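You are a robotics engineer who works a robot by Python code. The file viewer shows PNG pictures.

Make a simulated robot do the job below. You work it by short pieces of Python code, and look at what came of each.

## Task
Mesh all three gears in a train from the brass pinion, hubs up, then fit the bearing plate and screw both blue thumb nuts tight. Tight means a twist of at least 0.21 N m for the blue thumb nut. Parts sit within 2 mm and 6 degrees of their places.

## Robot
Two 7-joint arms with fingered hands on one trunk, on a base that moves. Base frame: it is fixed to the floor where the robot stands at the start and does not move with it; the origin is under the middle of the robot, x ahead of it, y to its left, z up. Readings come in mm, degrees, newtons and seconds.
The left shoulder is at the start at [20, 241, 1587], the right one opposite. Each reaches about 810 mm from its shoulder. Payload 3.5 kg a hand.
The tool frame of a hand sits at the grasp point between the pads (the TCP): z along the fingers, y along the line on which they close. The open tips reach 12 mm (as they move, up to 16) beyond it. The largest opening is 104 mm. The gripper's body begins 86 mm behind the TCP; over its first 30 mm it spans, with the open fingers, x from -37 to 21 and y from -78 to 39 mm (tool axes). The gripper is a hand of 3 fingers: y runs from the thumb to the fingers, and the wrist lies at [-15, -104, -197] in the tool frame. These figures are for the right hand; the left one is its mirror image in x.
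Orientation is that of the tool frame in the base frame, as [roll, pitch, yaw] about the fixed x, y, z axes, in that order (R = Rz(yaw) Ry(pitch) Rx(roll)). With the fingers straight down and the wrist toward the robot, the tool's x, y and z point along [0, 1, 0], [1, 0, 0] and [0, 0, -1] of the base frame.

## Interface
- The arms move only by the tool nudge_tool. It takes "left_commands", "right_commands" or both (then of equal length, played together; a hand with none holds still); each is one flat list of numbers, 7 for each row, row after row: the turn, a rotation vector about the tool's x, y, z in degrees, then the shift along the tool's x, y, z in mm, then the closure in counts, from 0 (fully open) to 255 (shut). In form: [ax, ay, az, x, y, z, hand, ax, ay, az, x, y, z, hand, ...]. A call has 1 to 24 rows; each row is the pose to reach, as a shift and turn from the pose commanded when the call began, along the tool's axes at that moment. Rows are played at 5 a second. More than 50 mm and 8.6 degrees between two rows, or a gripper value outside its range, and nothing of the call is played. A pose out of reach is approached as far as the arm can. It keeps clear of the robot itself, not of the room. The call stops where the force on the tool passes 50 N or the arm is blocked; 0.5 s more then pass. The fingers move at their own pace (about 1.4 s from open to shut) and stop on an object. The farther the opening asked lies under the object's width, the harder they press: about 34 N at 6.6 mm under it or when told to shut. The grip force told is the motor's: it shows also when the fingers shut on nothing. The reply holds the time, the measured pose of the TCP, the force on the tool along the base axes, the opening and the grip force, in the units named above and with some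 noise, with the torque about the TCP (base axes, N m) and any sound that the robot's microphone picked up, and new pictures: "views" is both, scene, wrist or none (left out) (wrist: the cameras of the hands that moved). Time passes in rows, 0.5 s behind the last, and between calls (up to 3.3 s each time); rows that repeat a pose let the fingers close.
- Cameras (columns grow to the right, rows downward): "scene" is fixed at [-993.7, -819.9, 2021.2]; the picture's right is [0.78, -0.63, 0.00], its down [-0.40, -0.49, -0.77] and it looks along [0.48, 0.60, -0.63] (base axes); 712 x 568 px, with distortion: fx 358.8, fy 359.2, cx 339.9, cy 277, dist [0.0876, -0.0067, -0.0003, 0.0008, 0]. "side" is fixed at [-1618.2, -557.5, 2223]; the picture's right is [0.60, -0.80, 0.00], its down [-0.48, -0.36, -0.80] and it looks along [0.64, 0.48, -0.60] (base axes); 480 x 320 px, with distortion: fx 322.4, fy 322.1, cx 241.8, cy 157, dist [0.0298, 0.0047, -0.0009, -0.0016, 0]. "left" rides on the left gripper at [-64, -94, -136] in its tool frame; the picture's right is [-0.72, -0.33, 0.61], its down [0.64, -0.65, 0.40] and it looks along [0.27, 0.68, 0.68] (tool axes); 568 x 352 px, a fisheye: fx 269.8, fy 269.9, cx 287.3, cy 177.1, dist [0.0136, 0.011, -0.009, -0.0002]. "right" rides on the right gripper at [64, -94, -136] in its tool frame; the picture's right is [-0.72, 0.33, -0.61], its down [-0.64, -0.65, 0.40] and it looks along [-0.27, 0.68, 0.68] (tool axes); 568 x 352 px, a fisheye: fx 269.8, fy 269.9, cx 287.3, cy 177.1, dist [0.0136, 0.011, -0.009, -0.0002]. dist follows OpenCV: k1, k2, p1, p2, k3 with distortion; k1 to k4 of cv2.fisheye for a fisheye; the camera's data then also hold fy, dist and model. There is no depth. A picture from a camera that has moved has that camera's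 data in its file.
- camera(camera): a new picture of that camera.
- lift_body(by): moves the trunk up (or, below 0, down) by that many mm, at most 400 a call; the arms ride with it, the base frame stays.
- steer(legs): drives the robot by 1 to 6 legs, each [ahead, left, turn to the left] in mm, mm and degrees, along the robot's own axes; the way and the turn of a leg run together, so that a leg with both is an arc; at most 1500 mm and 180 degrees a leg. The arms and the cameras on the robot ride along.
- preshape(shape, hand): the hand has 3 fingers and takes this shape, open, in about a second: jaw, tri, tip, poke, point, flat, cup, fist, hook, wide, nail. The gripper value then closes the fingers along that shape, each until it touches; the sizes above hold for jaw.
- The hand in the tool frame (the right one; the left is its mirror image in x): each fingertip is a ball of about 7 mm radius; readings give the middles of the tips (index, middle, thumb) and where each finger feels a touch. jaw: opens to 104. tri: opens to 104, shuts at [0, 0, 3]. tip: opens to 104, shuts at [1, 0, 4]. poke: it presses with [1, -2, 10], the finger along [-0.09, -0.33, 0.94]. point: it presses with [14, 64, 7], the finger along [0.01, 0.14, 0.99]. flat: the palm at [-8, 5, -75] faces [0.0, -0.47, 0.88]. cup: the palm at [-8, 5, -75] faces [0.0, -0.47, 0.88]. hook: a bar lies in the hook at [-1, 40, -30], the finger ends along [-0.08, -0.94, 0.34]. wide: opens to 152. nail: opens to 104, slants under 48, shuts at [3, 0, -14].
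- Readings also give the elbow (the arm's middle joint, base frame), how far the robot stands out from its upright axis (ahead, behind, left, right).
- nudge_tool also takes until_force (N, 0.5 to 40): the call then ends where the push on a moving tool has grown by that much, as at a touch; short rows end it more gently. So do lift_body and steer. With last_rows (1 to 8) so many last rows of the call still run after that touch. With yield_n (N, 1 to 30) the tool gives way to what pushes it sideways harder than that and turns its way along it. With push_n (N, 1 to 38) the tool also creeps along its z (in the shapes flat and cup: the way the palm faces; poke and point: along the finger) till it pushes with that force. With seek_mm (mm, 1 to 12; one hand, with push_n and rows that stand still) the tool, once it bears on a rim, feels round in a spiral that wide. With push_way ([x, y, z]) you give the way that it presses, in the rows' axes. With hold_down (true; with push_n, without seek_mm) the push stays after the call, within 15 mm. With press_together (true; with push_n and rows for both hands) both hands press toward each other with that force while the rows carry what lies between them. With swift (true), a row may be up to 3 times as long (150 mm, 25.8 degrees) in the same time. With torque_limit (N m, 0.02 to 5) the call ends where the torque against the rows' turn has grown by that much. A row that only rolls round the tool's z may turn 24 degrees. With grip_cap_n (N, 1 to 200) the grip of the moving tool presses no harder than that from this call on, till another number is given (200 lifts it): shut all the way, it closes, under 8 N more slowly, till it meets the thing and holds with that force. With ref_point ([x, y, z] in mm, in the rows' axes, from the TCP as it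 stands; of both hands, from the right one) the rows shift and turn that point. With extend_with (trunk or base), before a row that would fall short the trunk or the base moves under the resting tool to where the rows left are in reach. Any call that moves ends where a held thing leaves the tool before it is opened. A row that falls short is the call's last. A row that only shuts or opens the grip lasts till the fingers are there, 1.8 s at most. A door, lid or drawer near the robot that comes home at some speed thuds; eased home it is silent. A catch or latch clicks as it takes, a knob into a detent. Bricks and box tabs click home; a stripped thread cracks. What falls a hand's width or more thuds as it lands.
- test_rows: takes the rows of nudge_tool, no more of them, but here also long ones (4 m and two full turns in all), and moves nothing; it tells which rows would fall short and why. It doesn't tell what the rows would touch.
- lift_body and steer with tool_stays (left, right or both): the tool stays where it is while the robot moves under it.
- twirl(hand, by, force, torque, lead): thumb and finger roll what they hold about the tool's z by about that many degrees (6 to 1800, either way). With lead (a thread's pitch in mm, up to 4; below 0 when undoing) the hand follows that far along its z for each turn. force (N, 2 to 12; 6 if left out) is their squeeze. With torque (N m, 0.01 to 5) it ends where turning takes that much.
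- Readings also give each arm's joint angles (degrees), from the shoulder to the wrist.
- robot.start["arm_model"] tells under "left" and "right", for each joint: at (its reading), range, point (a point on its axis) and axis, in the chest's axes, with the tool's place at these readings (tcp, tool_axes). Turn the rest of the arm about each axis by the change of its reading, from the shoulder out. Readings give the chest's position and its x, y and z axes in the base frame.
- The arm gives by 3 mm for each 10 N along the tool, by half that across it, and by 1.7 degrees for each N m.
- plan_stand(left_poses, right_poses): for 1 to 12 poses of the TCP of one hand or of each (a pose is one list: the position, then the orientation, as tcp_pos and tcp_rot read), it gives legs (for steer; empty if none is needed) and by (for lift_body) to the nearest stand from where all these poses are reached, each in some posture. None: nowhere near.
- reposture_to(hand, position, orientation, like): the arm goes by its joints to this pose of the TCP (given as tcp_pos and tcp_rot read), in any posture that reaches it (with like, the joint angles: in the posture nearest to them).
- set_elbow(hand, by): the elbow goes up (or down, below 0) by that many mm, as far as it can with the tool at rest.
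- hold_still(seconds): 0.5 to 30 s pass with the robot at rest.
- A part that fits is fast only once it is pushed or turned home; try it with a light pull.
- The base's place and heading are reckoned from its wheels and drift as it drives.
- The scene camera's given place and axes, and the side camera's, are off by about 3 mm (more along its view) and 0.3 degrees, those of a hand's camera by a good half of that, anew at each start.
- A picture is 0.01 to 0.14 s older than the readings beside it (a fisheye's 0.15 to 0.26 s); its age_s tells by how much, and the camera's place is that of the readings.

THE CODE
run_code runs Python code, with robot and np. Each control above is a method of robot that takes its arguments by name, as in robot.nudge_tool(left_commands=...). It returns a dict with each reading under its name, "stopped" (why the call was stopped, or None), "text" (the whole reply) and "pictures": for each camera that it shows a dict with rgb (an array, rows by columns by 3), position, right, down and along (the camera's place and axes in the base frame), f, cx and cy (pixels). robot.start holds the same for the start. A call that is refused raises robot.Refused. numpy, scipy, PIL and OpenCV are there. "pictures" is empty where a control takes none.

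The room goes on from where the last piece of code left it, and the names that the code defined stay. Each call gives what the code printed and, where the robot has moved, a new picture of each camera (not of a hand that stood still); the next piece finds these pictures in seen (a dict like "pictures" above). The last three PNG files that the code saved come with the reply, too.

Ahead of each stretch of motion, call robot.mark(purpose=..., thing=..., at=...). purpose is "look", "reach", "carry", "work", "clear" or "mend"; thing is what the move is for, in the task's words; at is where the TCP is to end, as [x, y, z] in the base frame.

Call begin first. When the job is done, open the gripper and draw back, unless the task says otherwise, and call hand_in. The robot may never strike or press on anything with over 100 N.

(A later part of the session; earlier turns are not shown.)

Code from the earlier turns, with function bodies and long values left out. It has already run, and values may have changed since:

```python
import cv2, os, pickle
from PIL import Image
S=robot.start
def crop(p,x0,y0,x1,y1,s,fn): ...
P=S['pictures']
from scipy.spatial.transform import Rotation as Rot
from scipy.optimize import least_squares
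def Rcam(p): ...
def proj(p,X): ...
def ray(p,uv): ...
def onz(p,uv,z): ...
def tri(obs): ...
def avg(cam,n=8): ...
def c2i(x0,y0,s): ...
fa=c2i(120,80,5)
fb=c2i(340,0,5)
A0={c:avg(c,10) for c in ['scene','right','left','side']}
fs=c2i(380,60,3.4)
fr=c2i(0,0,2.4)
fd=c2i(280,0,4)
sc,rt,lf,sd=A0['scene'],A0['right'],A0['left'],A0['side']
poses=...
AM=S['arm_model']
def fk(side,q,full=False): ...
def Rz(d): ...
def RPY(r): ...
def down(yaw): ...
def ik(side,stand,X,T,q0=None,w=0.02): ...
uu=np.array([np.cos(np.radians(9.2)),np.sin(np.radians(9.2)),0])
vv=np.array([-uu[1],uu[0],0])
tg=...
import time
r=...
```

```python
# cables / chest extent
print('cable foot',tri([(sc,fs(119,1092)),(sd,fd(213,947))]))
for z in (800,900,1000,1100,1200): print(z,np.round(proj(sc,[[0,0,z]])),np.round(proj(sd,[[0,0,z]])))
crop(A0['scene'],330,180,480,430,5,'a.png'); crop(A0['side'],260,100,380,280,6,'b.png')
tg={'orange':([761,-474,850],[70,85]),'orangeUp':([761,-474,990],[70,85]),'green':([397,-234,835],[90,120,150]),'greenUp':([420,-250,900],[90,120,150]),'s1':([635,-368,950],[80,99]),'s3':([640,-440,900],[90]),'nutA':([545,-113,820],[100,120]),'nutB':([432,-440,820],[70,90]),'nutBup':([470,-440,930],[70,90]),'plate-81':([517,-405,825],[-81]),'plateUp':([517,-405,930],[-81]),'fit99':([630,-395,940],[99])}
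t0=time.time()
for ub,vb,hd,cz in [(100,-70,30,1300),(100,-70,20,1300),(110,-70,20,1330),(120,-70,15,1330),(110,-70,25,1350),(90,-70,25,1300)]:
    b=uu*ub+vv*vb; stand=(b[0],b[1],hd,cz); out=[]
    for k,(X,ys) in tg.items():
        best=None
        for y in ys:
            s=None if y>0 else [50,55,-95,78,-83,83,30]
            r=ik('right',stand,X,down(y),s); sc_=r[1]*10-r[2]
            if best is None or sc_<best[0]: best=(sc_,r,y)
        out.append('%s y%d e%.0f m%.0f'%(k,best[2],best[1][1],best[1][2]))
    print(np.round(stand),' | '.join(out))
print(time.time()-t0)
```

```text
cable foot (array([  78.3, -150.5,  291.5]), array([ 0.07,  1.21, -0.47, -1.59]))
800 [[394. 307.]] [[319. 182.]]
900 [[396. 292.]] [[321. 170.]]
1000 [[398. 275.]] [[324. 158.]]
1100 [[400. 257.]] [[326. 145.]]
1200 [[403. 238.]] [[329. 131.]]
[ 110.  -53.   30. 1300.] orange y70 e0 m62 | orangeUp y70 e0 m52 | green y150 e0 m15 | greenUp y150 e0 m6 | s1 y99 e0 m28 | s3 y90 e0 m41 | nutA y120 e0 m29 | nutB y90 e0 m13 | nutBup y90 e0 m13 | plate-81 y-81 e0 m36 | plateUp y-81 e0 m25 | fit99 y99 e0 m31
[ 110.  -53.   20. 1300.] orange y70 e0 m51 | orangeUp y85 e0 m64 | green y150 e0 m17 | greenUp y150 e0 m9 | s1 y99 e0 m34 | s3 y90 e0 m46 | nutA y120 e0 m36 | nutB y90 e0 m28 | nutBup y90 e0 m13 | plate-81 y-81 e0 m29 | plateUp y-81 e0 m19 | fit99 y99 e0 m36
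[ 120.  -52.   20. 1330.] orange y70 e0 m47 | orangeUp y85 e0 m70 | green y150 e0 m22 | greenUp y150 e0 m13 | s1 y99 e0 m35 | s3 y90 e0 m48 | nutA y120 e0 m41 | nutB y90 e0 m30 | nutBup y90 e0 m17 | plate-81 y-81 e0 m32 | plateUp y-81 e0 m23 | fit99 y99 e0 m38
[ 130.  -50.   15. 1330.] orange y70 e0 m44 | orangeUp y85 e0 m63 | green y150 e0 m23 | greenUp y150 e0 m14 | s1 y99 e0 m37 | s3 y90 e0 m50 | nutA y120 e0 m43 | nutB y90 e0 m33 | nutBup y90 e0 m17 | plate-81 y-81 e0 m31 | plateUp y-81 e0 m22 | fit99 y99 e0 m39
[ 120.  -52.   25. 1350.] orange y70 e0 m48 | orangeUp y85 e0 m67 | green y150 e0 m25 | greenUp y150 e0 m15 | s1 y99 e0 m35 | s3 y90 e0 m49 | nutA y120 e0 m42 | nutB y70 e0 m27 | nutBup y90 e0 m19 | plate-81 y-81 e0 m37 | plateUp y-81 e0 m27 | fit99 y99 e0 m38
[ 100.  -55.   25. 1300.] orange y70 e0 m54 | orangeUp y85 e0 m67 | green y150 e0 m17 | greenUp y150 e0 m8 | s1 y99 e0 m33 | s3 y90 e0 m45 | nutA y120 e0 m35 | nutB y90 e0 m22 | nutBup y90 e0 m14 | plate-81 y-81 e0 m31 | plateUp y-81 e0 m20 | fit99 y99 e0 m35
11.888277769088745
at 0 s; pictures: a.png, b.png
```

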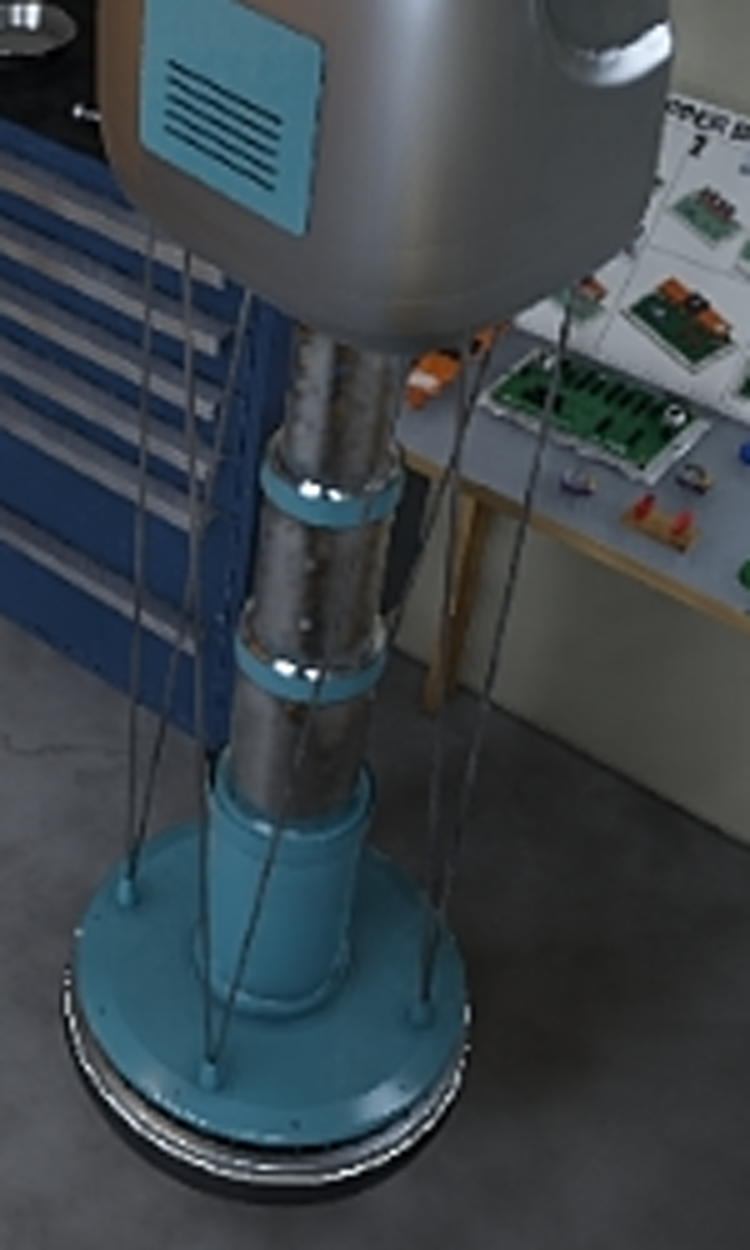

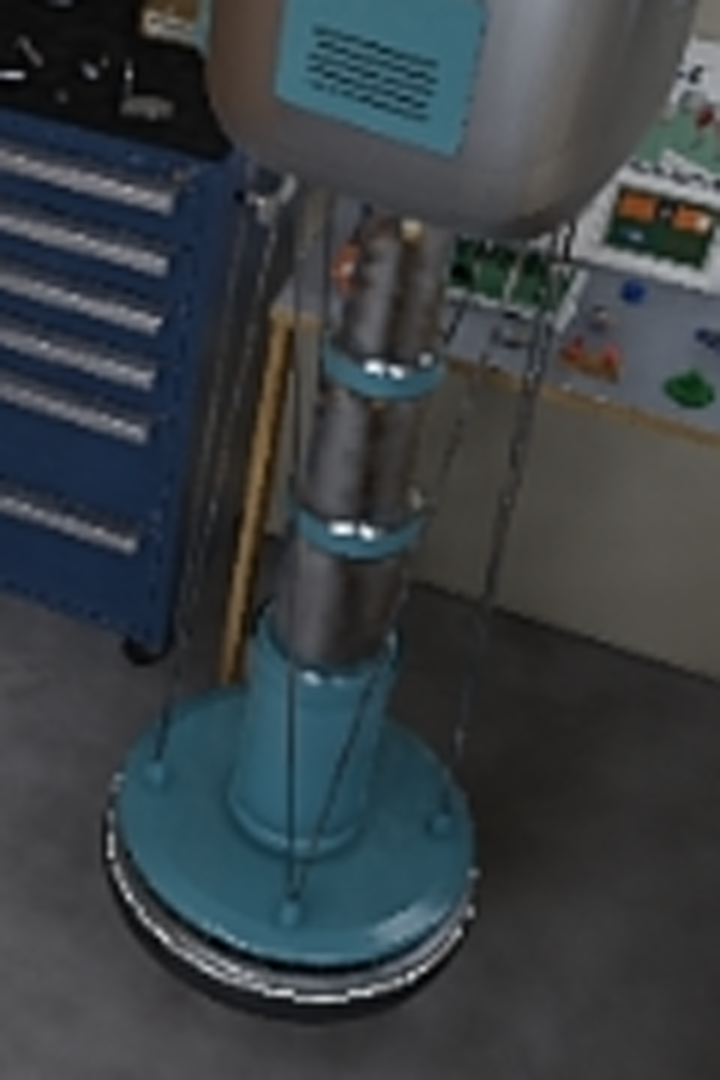

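```python
from scipy.spatial.transform import Slerp
from scipy.interpolate import PchipInterpolator
last=S
LOG=[]
def pose(h='right',r=None):
    r=r or last
    return np.array(r[h+'_tcp_pos'],float),RPY(r[h+'_tcp_rot'])
def mkrows(h,wps,vmax=35,amax=7.5,n=None,start=None,ease=True,g0=None):
    """wps: list of (pos,R,grip); smooth path from the present pose"""
    X0,T0=start or pose(h)
    Xs=[X0]+[np.array(w[0],float) for w in wps]; Ts=[T0]+[w[1] for w in wps]
    gs=[wps[0][2] if g0 is None else g0]+[w[2] for w in wps]
    seg=[max(np.linalg.norm(Xs[i+1]-Xs[i])/vmax,np.degrees(Rot.from_matrix(Ts[i].T@Ts[i+1]).magnitude())/amax,1e-3) for i in range(len(wps))]
    s=np.r_[0,np.cumsum(seg)]
    if n is None: n=int(np.ceil(s[-1]))+(2 if ease and s[-1]>1.5 else 0)
    n=max(n,1)
    w=np.ones(n)
    if ease and n>=4: w[0]=.45;w[-1]=.3;w[-2]=.7;w[1]=min(w[1],.85)
    t=np.cumsum(w)/w.sum()*s[-1]; t[-1]=s[-1]
    fx=PchipInterpolator(s,np.array(Xs)); sl=Slerp(s,Rot.from_matrix(Ts))
    rows=[]
    for ti in t:
        X=fx(ti);T=sl(min(ti,s[-1])).as_matrix()
        rows+=list(np.degrees(Rot.from_matrix(T0.T@T).as_rotvec()))+list(T0.T@(X-X0))+[float(np.round(np.interp(ti,s,gs)))]
    return [float(v) for v in rows]
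def brief(r,h='right'):
    print('stopped:',r['stopped'],'| t',r.get('time_s'))
    for k in ['tcp_pos','tcp_rot','contact_force','moment','opening','finger_force','fingertips','joint angles','elbow']:
        print(' ',k,r.get(h+'_'+k),end=';')
    print()
    known=('time_s','left_','right_','trunk','robot x','stands','chest')
    for l in r['text'].split('\n'):
        if not l.startswith(known) or 'touch' in l or 'mean' in l: print('  >',l)
def go(h,rows,**kw):
    global last
    r=robot.nudge_tool(**{h+'_commands':rows},**kw); last=r; LOG.append(r); brief(r,h); return r
rowsL=mkrows('left',[([294,34,1256],down(34),0)])
print(len(rowsL)//7); print(robot.test_rows(left_commands=rowsL)['text'])
```

```text
10
every row is in reach
left fingertips at the last pose, as now bent (base frame): [[322.0, -17.0, 1253.0], [336.0, -8.0, 1252.0], [261.0, 83.0, 1254.0]]
at 0 s; pictures: scene, side
```

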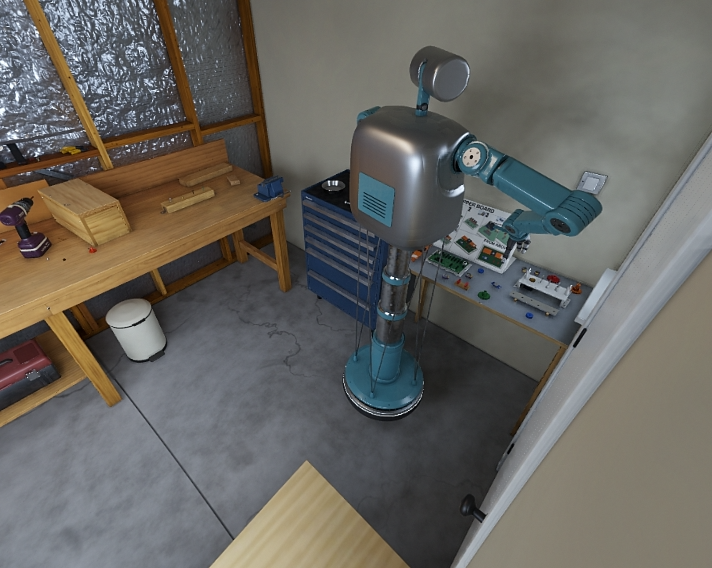

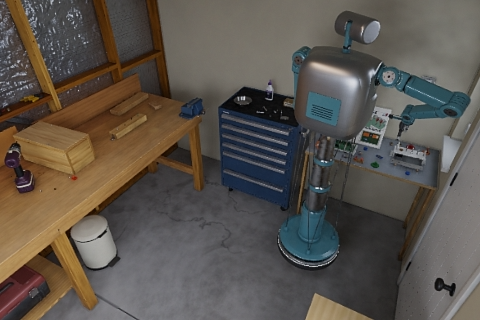

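```python
robot.mark(purpose='reach',thing='orange gear',at=[508,-222,1013])
r=robot.steer(legs=[[110,-59.5,25.8]]); last=r; print(r['text'])
if not r['stopped']:
    r=robot.lift_body(by=-160); last=r; print(r['text'])
```

```text
time_s: 2.7
left_tcp_pos: [390.4, 60.0, 1126.0]
left_tcp_rot: [-179.9, 0.0, 115.6]
left_contact_force: [-0.3, 0.1, 0.3]
left_moment: [0.02, 0.01, 0.03]
left_opening: 103.6
left_finger_force: 0.0
left_shape: jaw
left_fingertips: [[-4.9, 57.6, 3.6], [11.0, 58.6, 4.4], [0.3, -58.7, 2.3]]
left_joint angles: [16.1, 8.1, -75.2, 104.8, -18.2, -91.4, 74.1]
left_elbow: [113.4, 244.8, 1297.1]
right_tcp_pos: [510.0, -228.7, 1173.0]
right_tcp_rot: [180.0, 0.0, 115.5]
right_contact_force: [0.5, 0.1, 0.8]
right_moment: [0.03, -0.03, -0.02]
right_opening: 103.8
right_finger_force: 0.1
right_shape: jaw
right_fingertips: [[5.4, 58.1, 3.5], [-11.0, 59.1, 3.3], [-0.2, -58.3, 1.8]]
right_joint angles: [-24.3, 83.1, -29.7, 133.0, -1.7, -46.3, 85.1]
right_elbow: [372.4, -510.7, 1531.0]
trunk travel left (down, up): [-681.0, 73.0]
robot x, y, heading: [123.5, -34.3, 25.4]
stands out: [357.0, 240.0, 316.0, 607.0]
chest position: [121.8, -34.5, 1586.5]
chest axes: [[0.903, 0.4296, -0.0003], [-0.4296, 0.903, -0.0002], [0.0002, 0.0003, 1.0]]
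time_s: 5.2
left_tcp_pos: [389.7, 59.6, 967.0]
left_tcp_rot: [-179.9, 0.0, 115.6]
left_contact_force: [-0.5, -0.3, 1.5]
left_moment: [0.02, 0.01, 0.03]
left_opening: 103.6
left_finger_force: 0.1
left_shape: jaw
left_fingertips: [[-4.9, 57.6, 3.6], [11.0, 58.6, 4.4], [0.3, -58.7, 2.3]]
left_joint angles: [16.2, 8.2, -75.5, 105.5, -19.1, -91.9, 74.1]
left_elbow: [115.3, 246.0, 1138.9]
right_tcp_pos: [511.9, -227.7, 1013.3]
right_tcp_rot: [180.0, 0.0, 115.5]
right_contact_force: [0.4, -0.4, 0.9]
right_moment: [0.0, -0.03, -0.02]
right_opening: 103.8
right_finger_force: 0.0
right_shape: jaw
right_fingertips: [[5.4, 58.1, 3.5], [-11.0, 59.1, 3.3], [-0.2, -58.3, 1.8]]
right_joint angles: [-29.7, 83.1, -24.3, 133.6, -2.8, -46.3, 85.7]
right_elbow: [378.7, -506.4, 1373.9]
trunk travel left (down, up): [-521.0, 233.0]
robot x, y, heading: [123.9, -34.4, 25.5]
stands out: [358.0, 240.0, 316.0, 608.0]
chest position: [128.7, -31.6, 1428.3]
chest axes: [[0.9027, 0.43, -0.0171], [-0.4301, 0.9028, 0.0], [0.0154, 0.0074, 0.9999]]
at 5 s; pictures: scene, right, left, side
```

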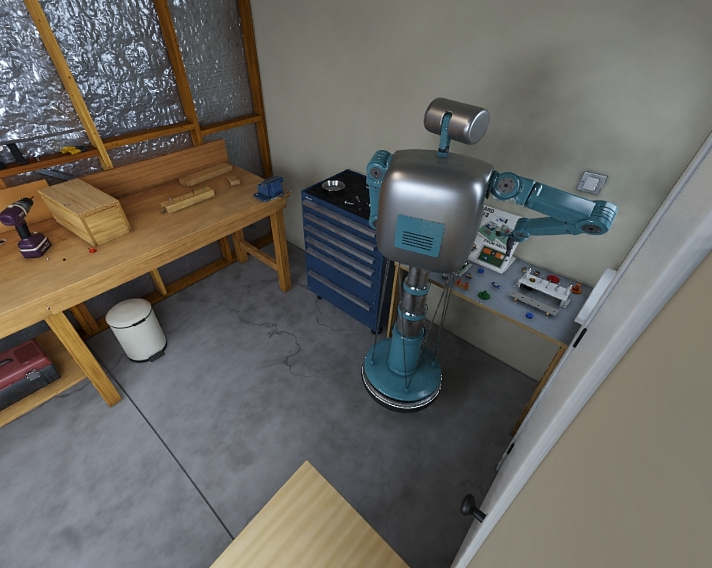

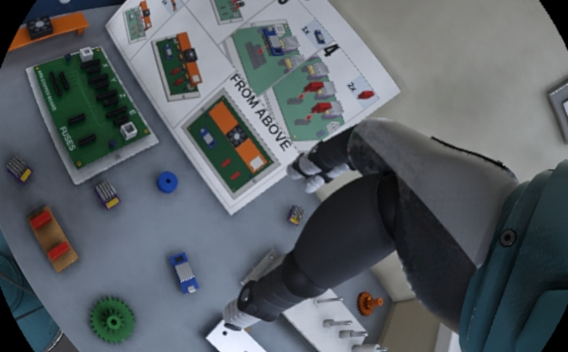

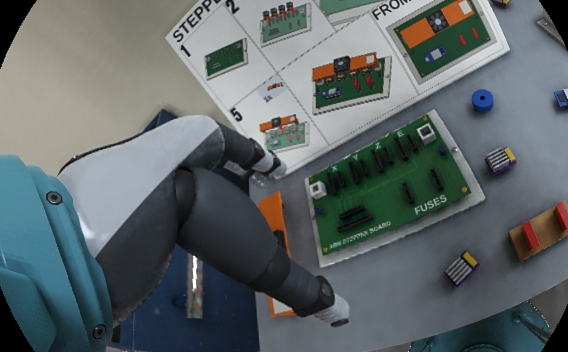

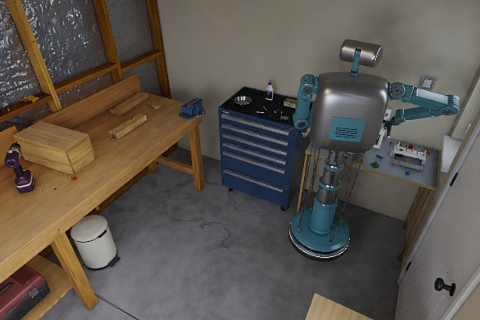

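```python
V={}
V['v1']=avg('right',5)
def camat(X,T,base=None):
    # camera dict for a right-hand pose
    p=dict(V['v1']); X1,T1=V1pose
    Rc=Rcam(p)@T1; c=T1.T@(p['position']-X1)
    M=Rc@T.T; p['position']=np.array(X)+T@c; p['right'],p['down'],p['along']=M
    return p
V1pose=pose()
print(V1pose[1].T@(V['v1']['position']-V1pose[0]))
K={'p1':[612,-304,918],'pin':[611,-333,870],'s1':[630,-366,905],'s1b':[630,-366,860],'s2':[622,-402,905],'s3':[640,-440,905],'p2':[640,-483,918],'or':[761,-474,858],'red':[761,-368,837],'h1':[500,-318,830],'h5':[529,-492,830]}
for X,y in [([620,-420,1005],85),([650,-450,1000],78),([690,-450,1000],72),([760,-470,1000],65),([760,-470,890],65)]:
    p=camat(X,down(y)); print(X,y,{k:tuple(np.round(proj(p,v)[0]).astype(int).tolist()) for k,v in K.items()})
rows=mkrows('right',[([650,-450,1000],down(78),0)]); print(robot.test_rows(right_commands=rows)['text'])
rows=mkrows('right',[([650,-450,1000],down(78),0),([757,-470,1005],down(68),0)]); print(robot.test_rows(right_commands=rows)['text'])
crop(V['v1'],290,270,410,352,8,'a.png');crop(V['v1'],70,280,150,352,8,'b.png')
```

```text
[  62.73639699  -94.82902769 -134.6       ]
[620, -420, 1005] 85 {'p1': (106, 184), 'pin': (127, 221), 's1': (172, 215), 's1b': (161, 227), 's2': (200, 243), 's3': (240, 248), 'p2': (280, 265), 'or': (274, 194), 'red': (207, 156), 'h1': (60, 309), 'h5': (214, 360)}
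[650, -450, 1000] 78 {'p1': (49, 209), 'pin': (82, 242), 's1': (124, 232), 's1b': (120, 243), 's2': (159, 260), 's3': (205, 259), 'p2': (251, 275), 'or': (244, 189), 'red': (168, 155), 'h1': (33, 340), 'h5': (197, 375)}
[690, -450, 1000] 72 {'p1': (26, 280), 'pin': (68, 298), 's1': (109, 290), 's1b': (107, 292), 's2': (150, 313), 's3': (197, 304), 'p2': (247, 314), 'or': (231, 211), 'red': (146, 183), 'h1': (40, 394), 'h5': (204, 405)}
[760, -470, 1000] 65 {'p1': (7, 392), 'pin': (50, 388), 's1': (85, 387), 's1b': (86, 374), 's2': (131, 403), 's3': (178, 385), 'p2': (232, 387), 'or': (203, 261), 'red': (105, 242), 'h1': (54, 463), 'h5': (205, 453)}
[760, -470, 890] 65 {'p1': (-30, 439), 'pin': (29, 439), 's1': (83, 456), 's1b': (83, 419), 's2': (169, 475), 's3': (245, 436), 'p2': (330, 424), 'or': (257, 238), 'red': (110, 210), 'h1': (58, 512), 'h5': (258, 499)}
every row is in reach
right fingertips at the last pose, as now bent (base frame): [[706.0, -457.0, 996.0], [704.0, -474.0, 995.0], [591.0, -438.0, 997.0]]
every row is in reach
right fingertips at the last pose, as now bent (base frame): [[811.0, -487.0, 1001.0], [806.0, -503.0, 1000.0], [701.0, -448.0, 1002.0]]
at 5 s; pictures: scene, side, a.png, b.png
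```

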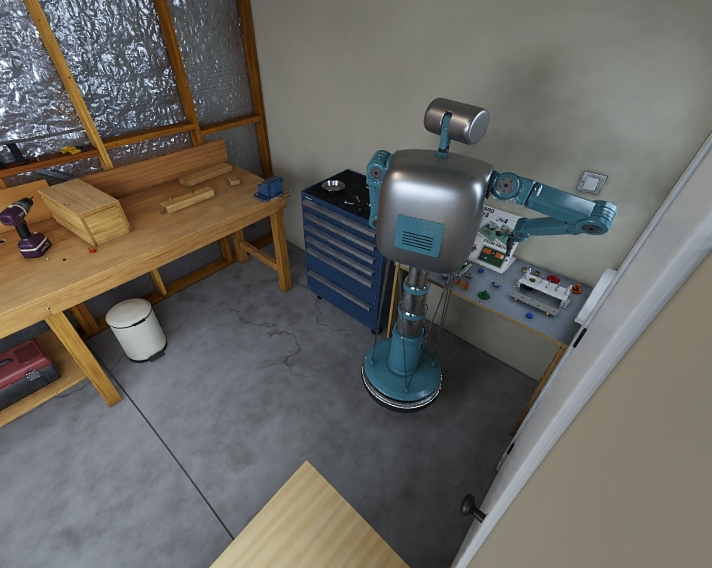

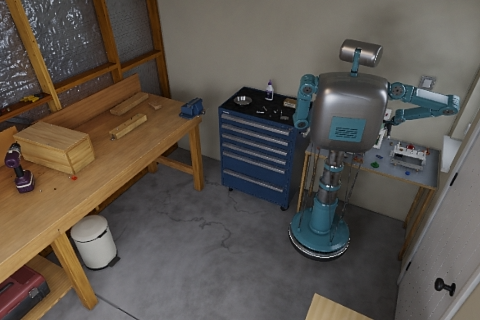

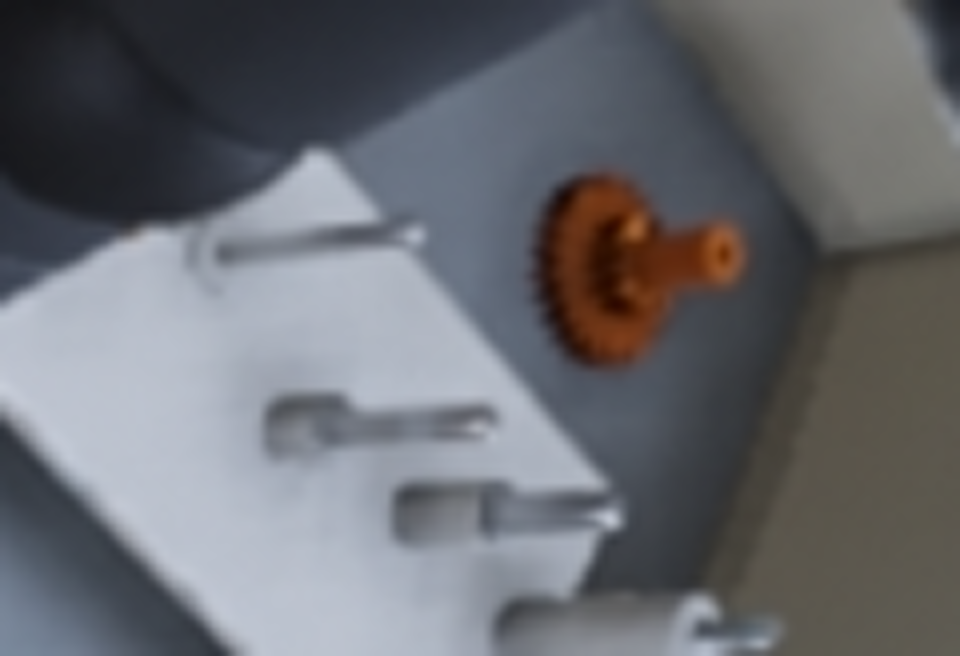

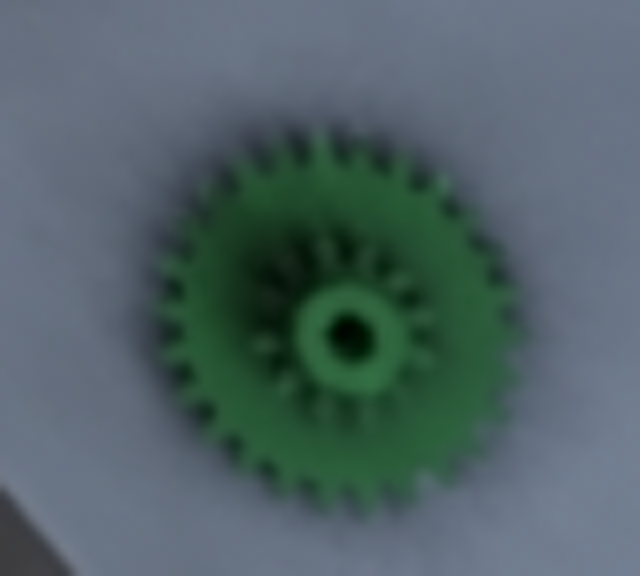

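```python
robot.mark(purpose='reach',thing='orange gear',at=[635,-440,1000])
r=go('right',mkrows('right',[([635,-440,1000],down(78),0)]))
V['v2']=avg('right',6); V['v2']['tcp']=pose()
crop(V['v2'],20,120,300,352,5,'a.png')
```

```text
stopped: None | t 7.6
  tcp_pos [634.1, -439.3, 997.7];  tcp_rot [-180.0, -0.2, 77.9];  contact_force [0.0, -0.4, -0.2];  moment [-0.02, -0.01, 0.02];  opening 103.8;  finger_force 0.1;  fingertips [[5.4, 58.1, 3.5], [-11.0, 59.1, 3.3], [-0.2, -58.3, 1.8]];  joint angles [-31.7, 99.4, -29.6, 101.5, -0.6, -28.3, 131.0];  elbow [414.1, -494.8, 1444.6];
  > right joints allow a turn about the tool's z of: [170.0, -20.0]
at 8 s; pictures: scene, right, side, a.png
```

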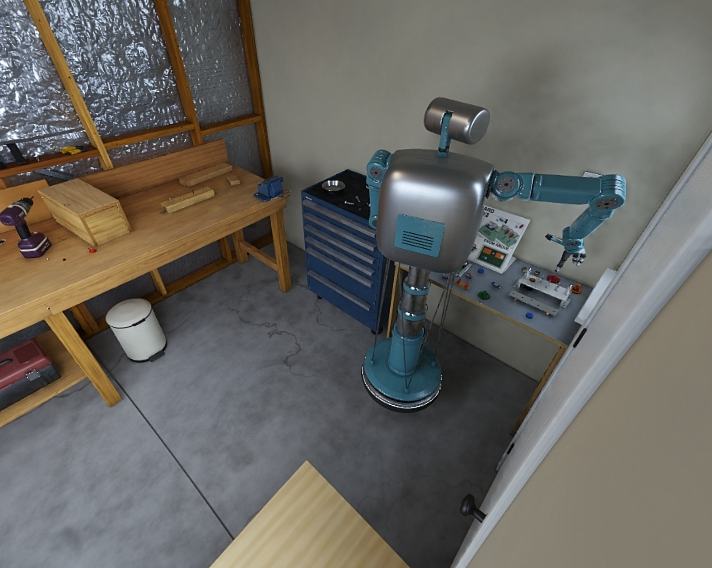

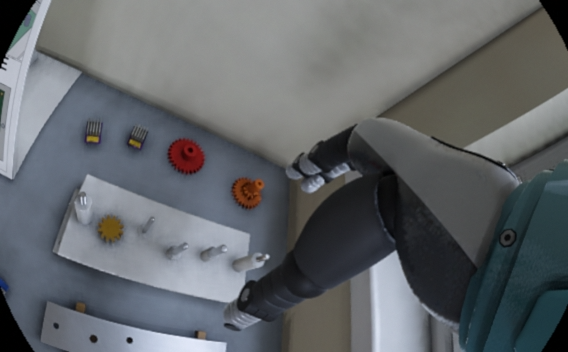

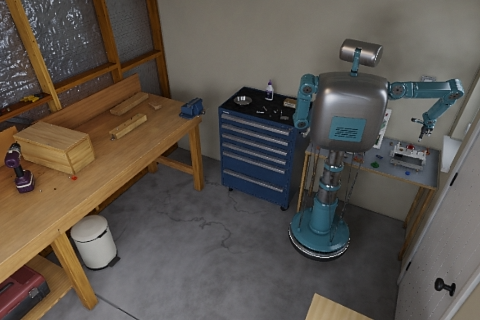

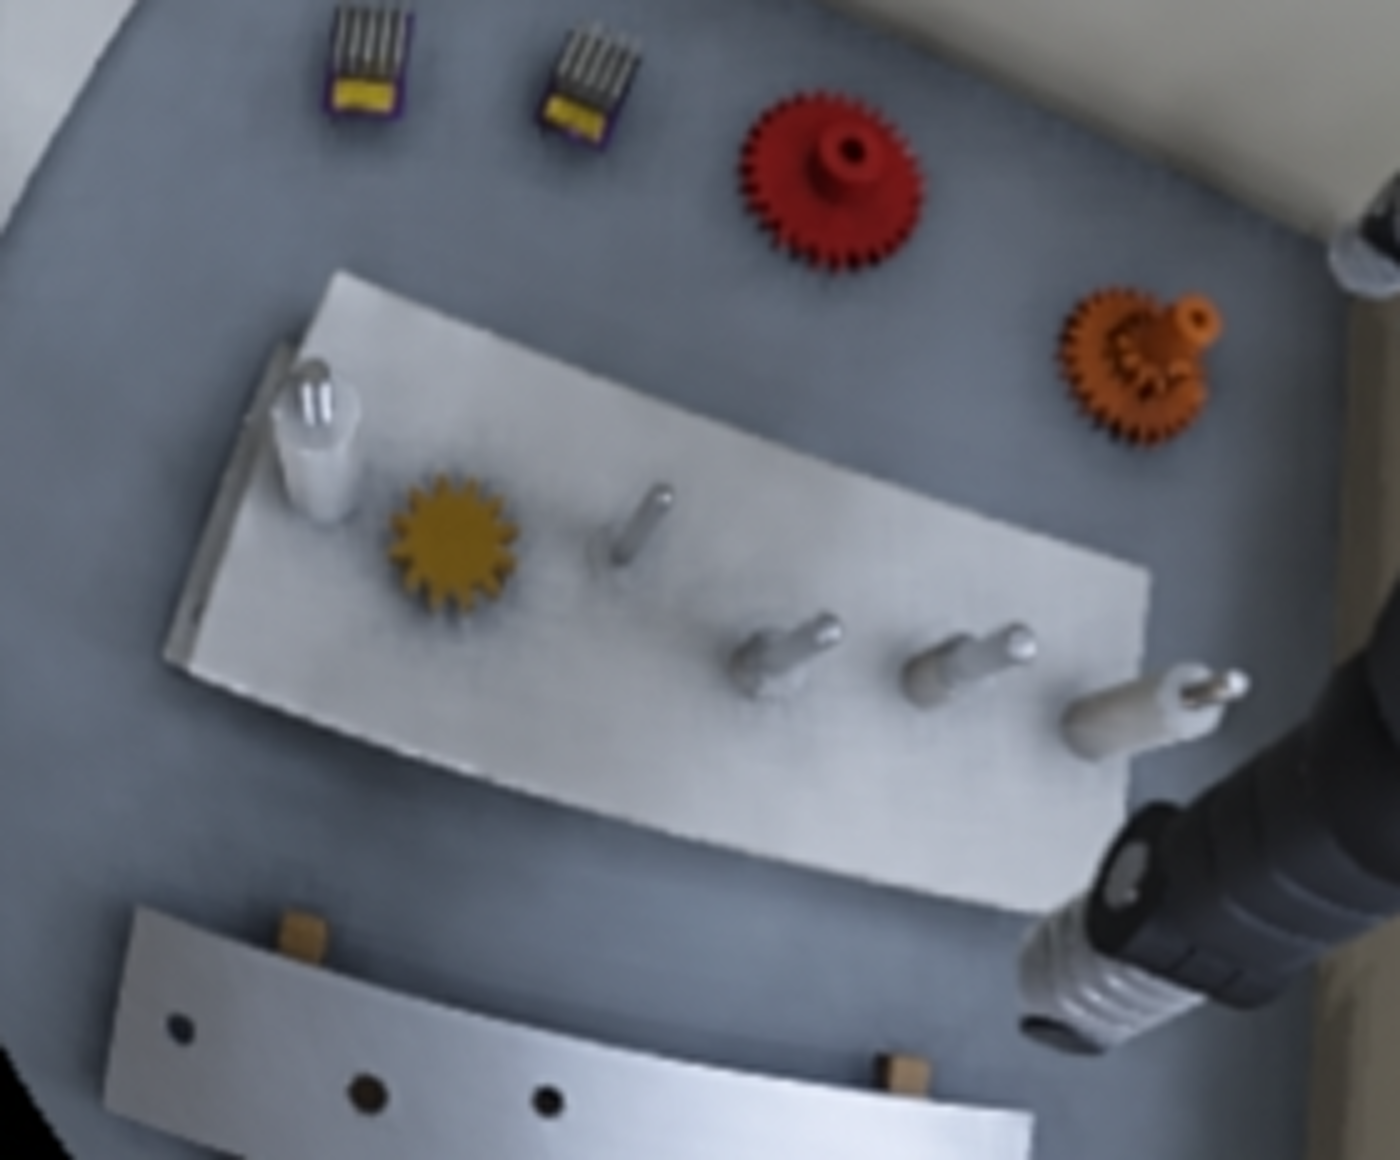

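```python
def crop2(p,x0,y0,x1,y1,s,fn,marks=None,gain=None):
    im=p['rgb'][y0:y1,x0:x1].astype(np.float32)
    if gain: im=np.clip((im-gain[0])*255/(gain[1]-gain[0]),0,255)
    c=np.clip(cv2.resize(im,None,fx=s,fy=s,interpolation=cv2.INTER_CUBIC),0,255).astype(np.uint8).copy()
    if marks is not None:
        for m in marks:
            m=np.atleast_2d(m); q=((m-[x0,y0]+.5)*s-.5)
            if len(q)==1: cv2.drawMarker(c,tuple(int(round(a)) for a in q[0]),(0,255,255),cv2.MARKER_CROSS,9,1)
            else: cv2.polylines(c,[np.round(q*16).astype(np.int32)],False,(0,255,255),1,cv2.LINE_AA,4)
    Image.fromarray(c).save(fn)
V['v1']['tcp']=V1pose
f1=c2i(290,270,8); f2=c2i(20,120,5)
ob={'orTop':[(V['v1'],f1(720,254)),(V['v2'],f2(1197,319))],
's1':[(V['v1'],f1(410,233)),(V['v2'],f2(662,496))],
's2':[(V['v1'],f1(484,423)),(V['v2'],f2(828,629))],
's3':[(V['v1'],f1(607,512)),(V['v2'],f2(1018,641))],
'p2':[(V['v1'],f1(768,633)),(V['v2'],f2(1236,682))],
'p2sh':[(V['v1'],f1(700,630)),(V['v2'],f2(1192,698))],
's1b':[(V['v1'],f1(217,254)),(V['v2'],f2(620,558))],
'corner':[(V['v1'],f1(320,149)),(V['v2'],f2(1150,570))],
}
for k,o in ob.items(): print(k,*tri(o))
print('red',tri([(V['v2'],f2(852,150)),(P['left'],fb(250,160))]),tri([(V['v2'],f2(852,150)),(P['right'],fa(776,250))]))
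crop2(V['v2'],155,125,275,220,10,'a.png'); crop2(V['v2'],60,180,280,285,6,'b.png',gain=(60,230))
```

```text
orTop [ 784.  -491.7  835.8] [ 0.07 -0.74  0.17  0.52]
s1 [ 641.1 -372.9  895.6] [ 0.18 -1.43  0.29  0.88]
s2 [ 633.  -411.   894.4] [ 0.01 -1.25  0.31  0.74]
s3 [ 647.3 -447.9  894. ] [-0.09 -1.35  0.38  0.79]
p2 [ 654.  -491.2  906.3] [-0.18 -0.99  0.33  0.55]
p2sh [ 652.7 -489.4  892.2] [-0.08 -0.5   0.17  0.29]
s1b [ 641.4 -372.8  847.5] [ 0.13 -1.06  0.24  0.69]
corner [ 886.1 -591.8  553. ] [ -1.6   25.78  -8.06 -20.01]
red (array([ 783.7, -379.7,  822.9]), array([-0.1 , -0.49,  0.99,  0.03])) (array([ 805.3, -381.1,  792.8]), array([-0.49, -0.52,  0.75,  1.2 ]))
at 8 s; pictures: a.png, b.png
```

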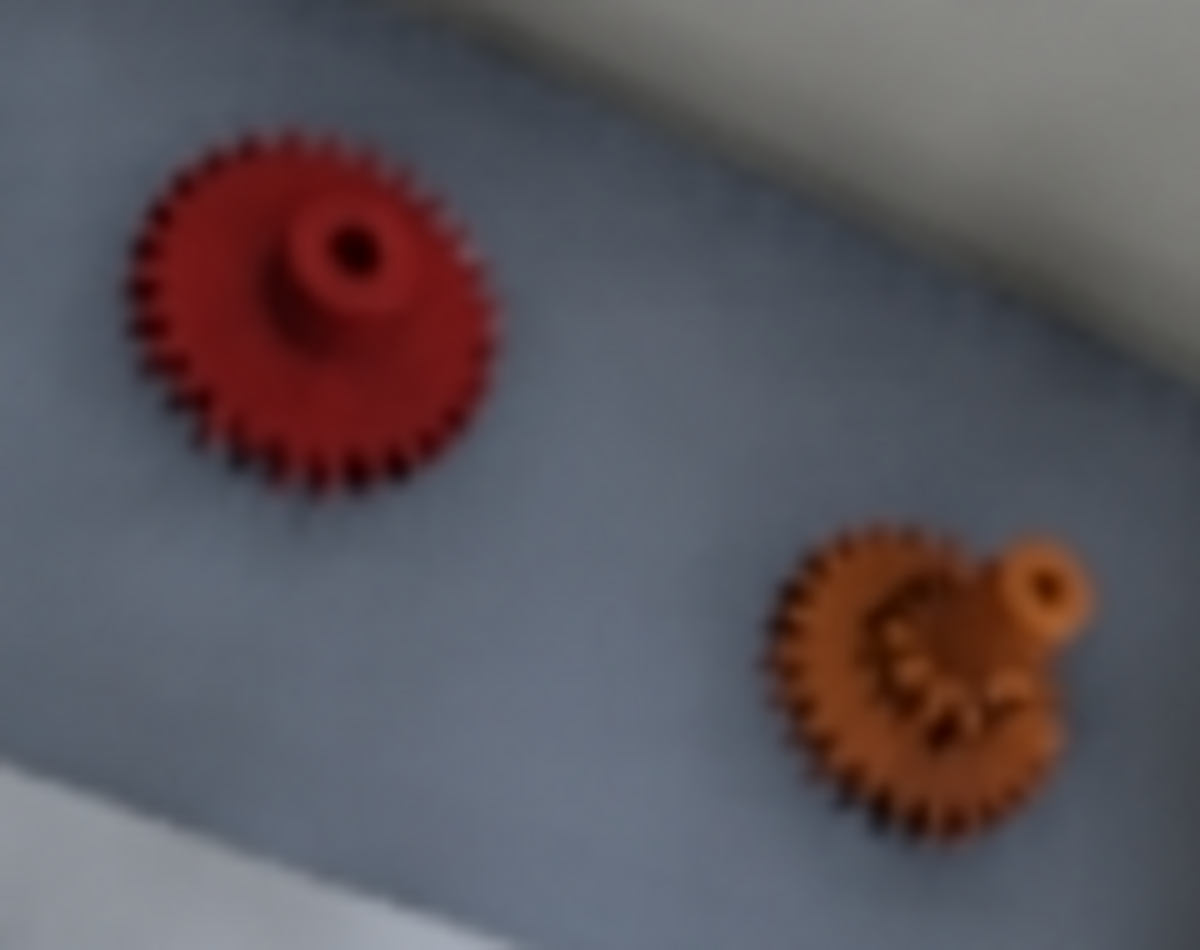

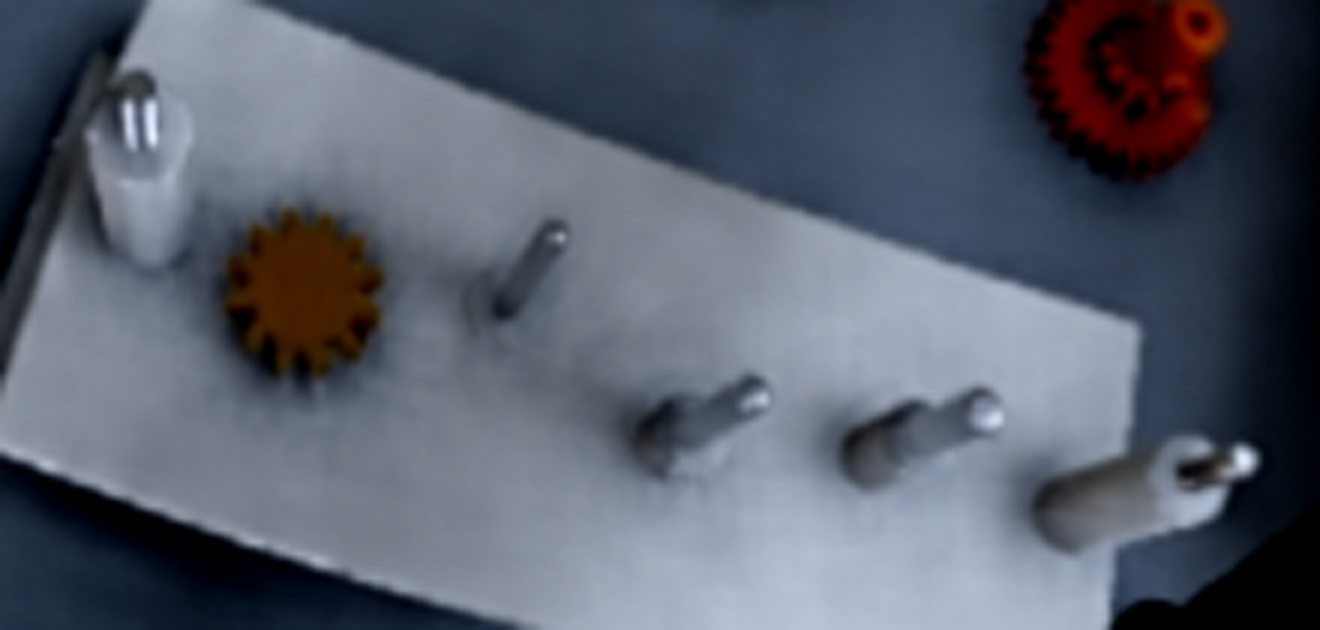

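```python
def uvz(u,v,z): return uu*u+vv*v+np.array([0,0,z])
def lineu(v,z,u0=250,u1=780): return np.array([uvz(u,v,z) for u in np.linspace(u0,u1,40)])
for z in (790,800,810):
    a=onz(V['v2'],[(288,230),(283,330),(287,170),(200,122),(100,80)],z); print(z,np.round(a@uu),np.round(a@vv))
    a=onz(V['v1'],[f1(820,252),f1(712,570),f1(660,30)],z); print(z,np.round(a@uu),np.round(a@vv))
crop2(V['v2'],260,100,568,352,4,'a.png'); crop2(V['v1'],360,230,480,352,7,'b.png'); crop2(A0['right'],300,130,440,320,5,'c.png')
```

```text
790 [661. 494. 781. 796. 787.] [-702. -701. -693. -508. -325.]
790 [779. 665. 779.] [-704. -709. -602.]
800 [656. 494. 772. 787. 779.] [-694. -693. -686. -506. -328.]
800 [767. 656. 767.] [-692. -697. -593.]
810 [651. 494. 764. 778. 770.] [-687. -686. -679. -504. -332.]
810 [755. 648. 756.] [-680. -685. -584.]
at 8 s; pictures: a.png, b.png, c.png
```

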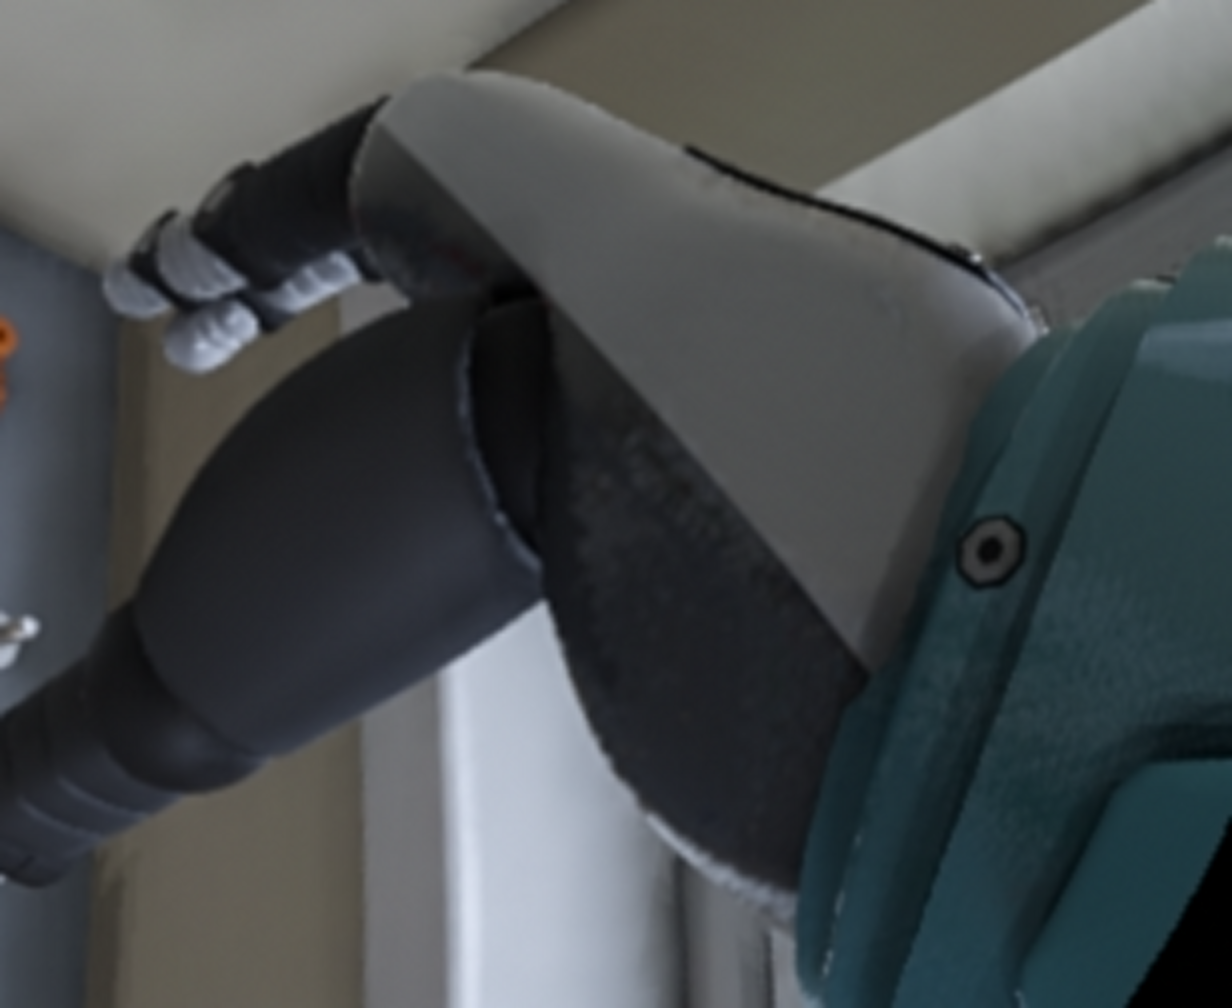

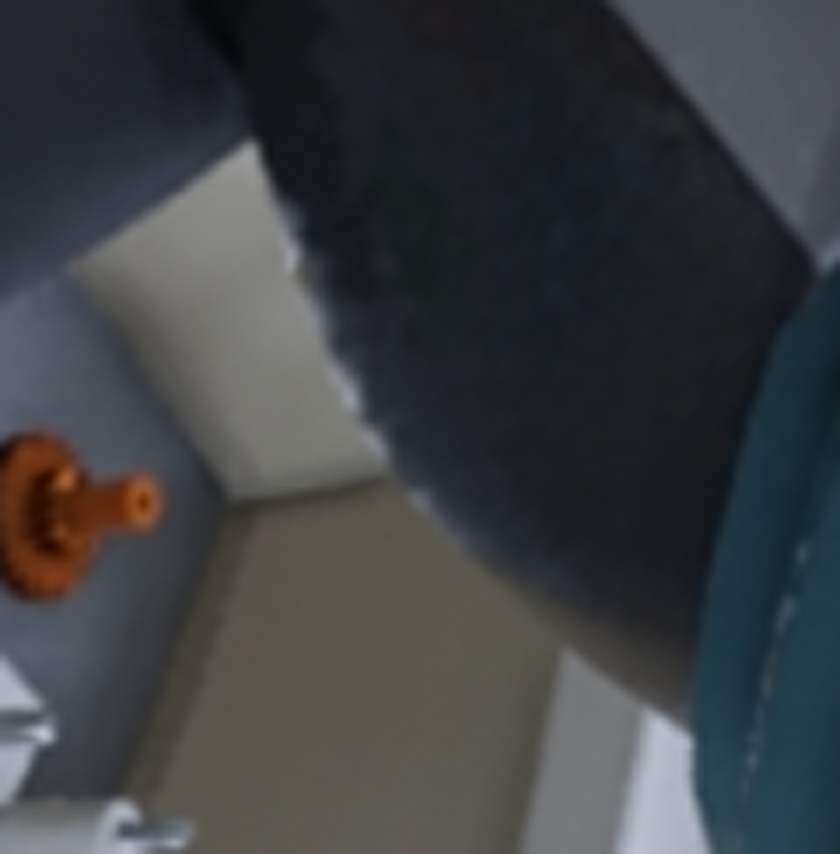

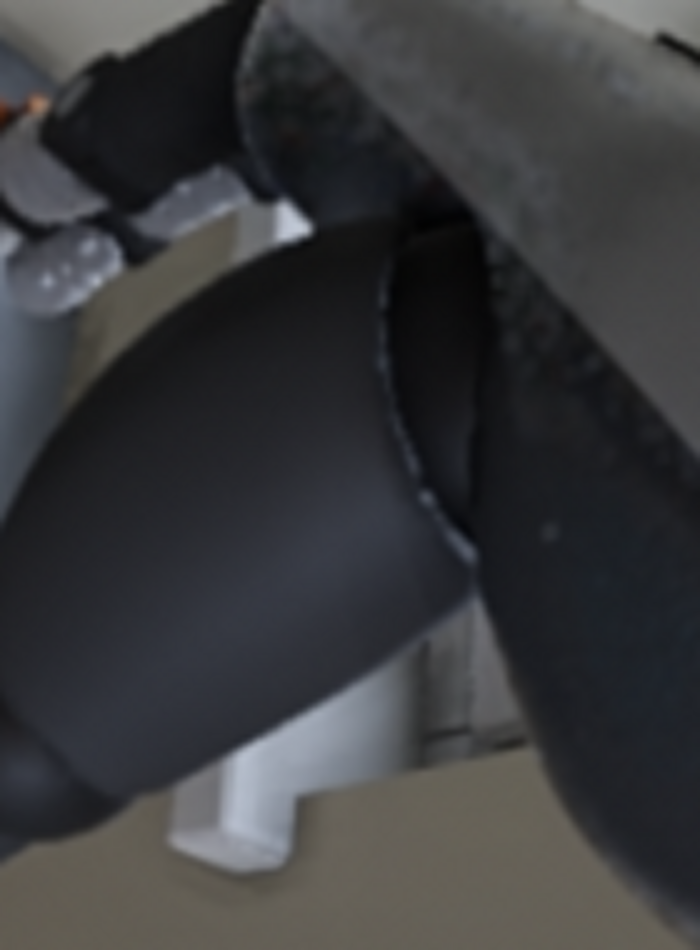

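```python
ga=c2i(260,100,4);gb=c2i(360,230,7);gc=c2i(300,130,5)
def vz(p,uv):
    d=ray(p,uv);o=p['position']; return np.array([o@vv,o[2]]),np.array([d@vv,d[2]])
def inter(obs):
    A=np.zeros((2,2));b=np.zeros(2);L=[]
    for p,uv in obs:
        o,d=vz(p,uv);d/=np.linalg.norm(d);M=np.eye(2)-np.outer(d,d);A+=M;b+=M@o;L.append((M,o))
    x=np.linalg.solve(A,b); return np.round(x),[round(float(np.linalg.norm(M@(x-o))),1) for M,o in L]
print('top',inter([(V['v2'],ga(446,700)),(V['v2'],ga(455,990)),(V['v1'],gb(645,715)),(V['v1'],gb(618,840)),(A0['right'],gc(226,800)),(A0['right'],gc(280,220)),(sc,fs(672,888)),(sc,fs(773,709))]))
print('bot',inter([(V['v2'],ga(361,730)),(V['v2'],ga(364,990)),(V['v1'],gb(565,660)),(V['v1'],gb(527,840)),(A0['right'],gc(175,810)),(A0['right'],gc(238,230))]))
for z in (960,980,1000):
    print(z,onz(A0['right'],gc(278,203),z)@uu,onz(A0['right'],gc(278,203),z)@vv,onz(V['v2'],ga(446,700),z)@vv,onz(V['v1'],gb(645,715),z)@vv)
st=(128,-32,25.5,1312)
for y in (70,80,90,99):
    for z in (828,990):
        q,e,mg,pts=ik('right',st,[784,-492,z],down(y),last['right_joint angles']); print(y,z,np.round(q),round(e,1),'elbow',np.round(pts[3]),'wrist v',round(pts[5]@vv),round(pts[5][2]))
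```

```text
top (array([-657.,  983.]), [1.5, 1.1, 1.8, 2.6, 0.9, 1.6, 2.1, 3.6])
bot (array([-661.,  954.]), [0.2, 0.0, 0.2, 0.2, 0.6, 0.7])
960 604.5924862392418 -681.7947065830651 -691.6828713587701 -704.6912342142251
980 576.9774442276816 -660.0030401422928 -663.3093025674431 -658.7437620056131
1000 549.3624022161213 -638.2113737015205 -634.9357337761161 -612.7962897970012
70 828 [ 20.  52. -15.  39.  46. -33.  21.] 0.0 elbow [ 433. -410. 1141.] wrist v -573 1025
70 990 [-49. 107.   3.  72.  81. -22.  59.] 0.0 elbow [ 453. -462. 1350.] wrist v -573 1187
80 828 [ 24.  55. -28.  33.  72. -27.  -3.] 0.0 elbow [ 442. -413. 1154.] wrist v -591 1025
80 990 [-49. 105.   5.  69.  98. -18.  30.] 0.0 elbow [ 446. -469. 1342.] wrist v -591 1187
90 828 [ 43.  56. -89.  19. -24.  24. 130.] 0.0 elbow [ 470. -395. 1173.] wrist v -609 1025
90 990 [-54. 117. -13.  65.  22.  14. 119.] 0.0 elbow [ 478. -432. 1366.] wrist v -609 1187
99 828 [ 38.  53. -52.  11. -51.  34. 118.] 7.9 elbow [ 471. -385. 1164.] wrist v -619 1028
99 990 [-57. 113.  -6.  59.  12.  21. 116.] 0.0 elbow [ 470. -445. 1351.] wrist v -626 1187
at 8 s; pictures: none, as the robot has not moved
```

```python
a=onz(sc,fs(773,709),983);b=onz(sd,fd(654,543),983);print('sill far end u,v',a@uu,a@vv,b@uu,b@vv)
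robot.mark(purpose='reach',thing='orange gear',at=[758,-462,886])
rows=mkrows('right',[([757,-462,1002],down(70),150)],g0=0)
t=robot.test_rows(right_commands=rows)['text']; print(t)
if 'every row' in t:
    r=go('right',rows)
    V['v3']=avg('right',6); V['v3']['tcp']=pose()
    if not r['stopped']:
        r=robot.lift_body(by=-116,tool_stays='left'); last=r; print(r['text'])
        V['v4']=avg('right',6); V['v4']['tcp']=pose()
        crop2(V['v3'],0,120,340,352,4,'a.png');crop2(V['v4'],60,120,400,352,4,'b.png')
```

```text
sill far end u,v 683.3910405681642 -653.0703475883154 659.3289342650472 -660.7135325759671
right hand would fall short: row 4, 5, 6 (row 4: joint 1 at its end (1 is at the shoulder); short by 10.0 mm and 1.0 degrees; another posture of the arm reaches the last pose; with extend_with the robot looks for a place from which the rows are in reach)
right fingertips at the last pose, as now bent (base frame): [[813.0, -477.0, 1000.0], [808.0, -494.0, 999.0], [701.0, -443.0, 1001.0]]
at 8 s; pictures: scene, side
```

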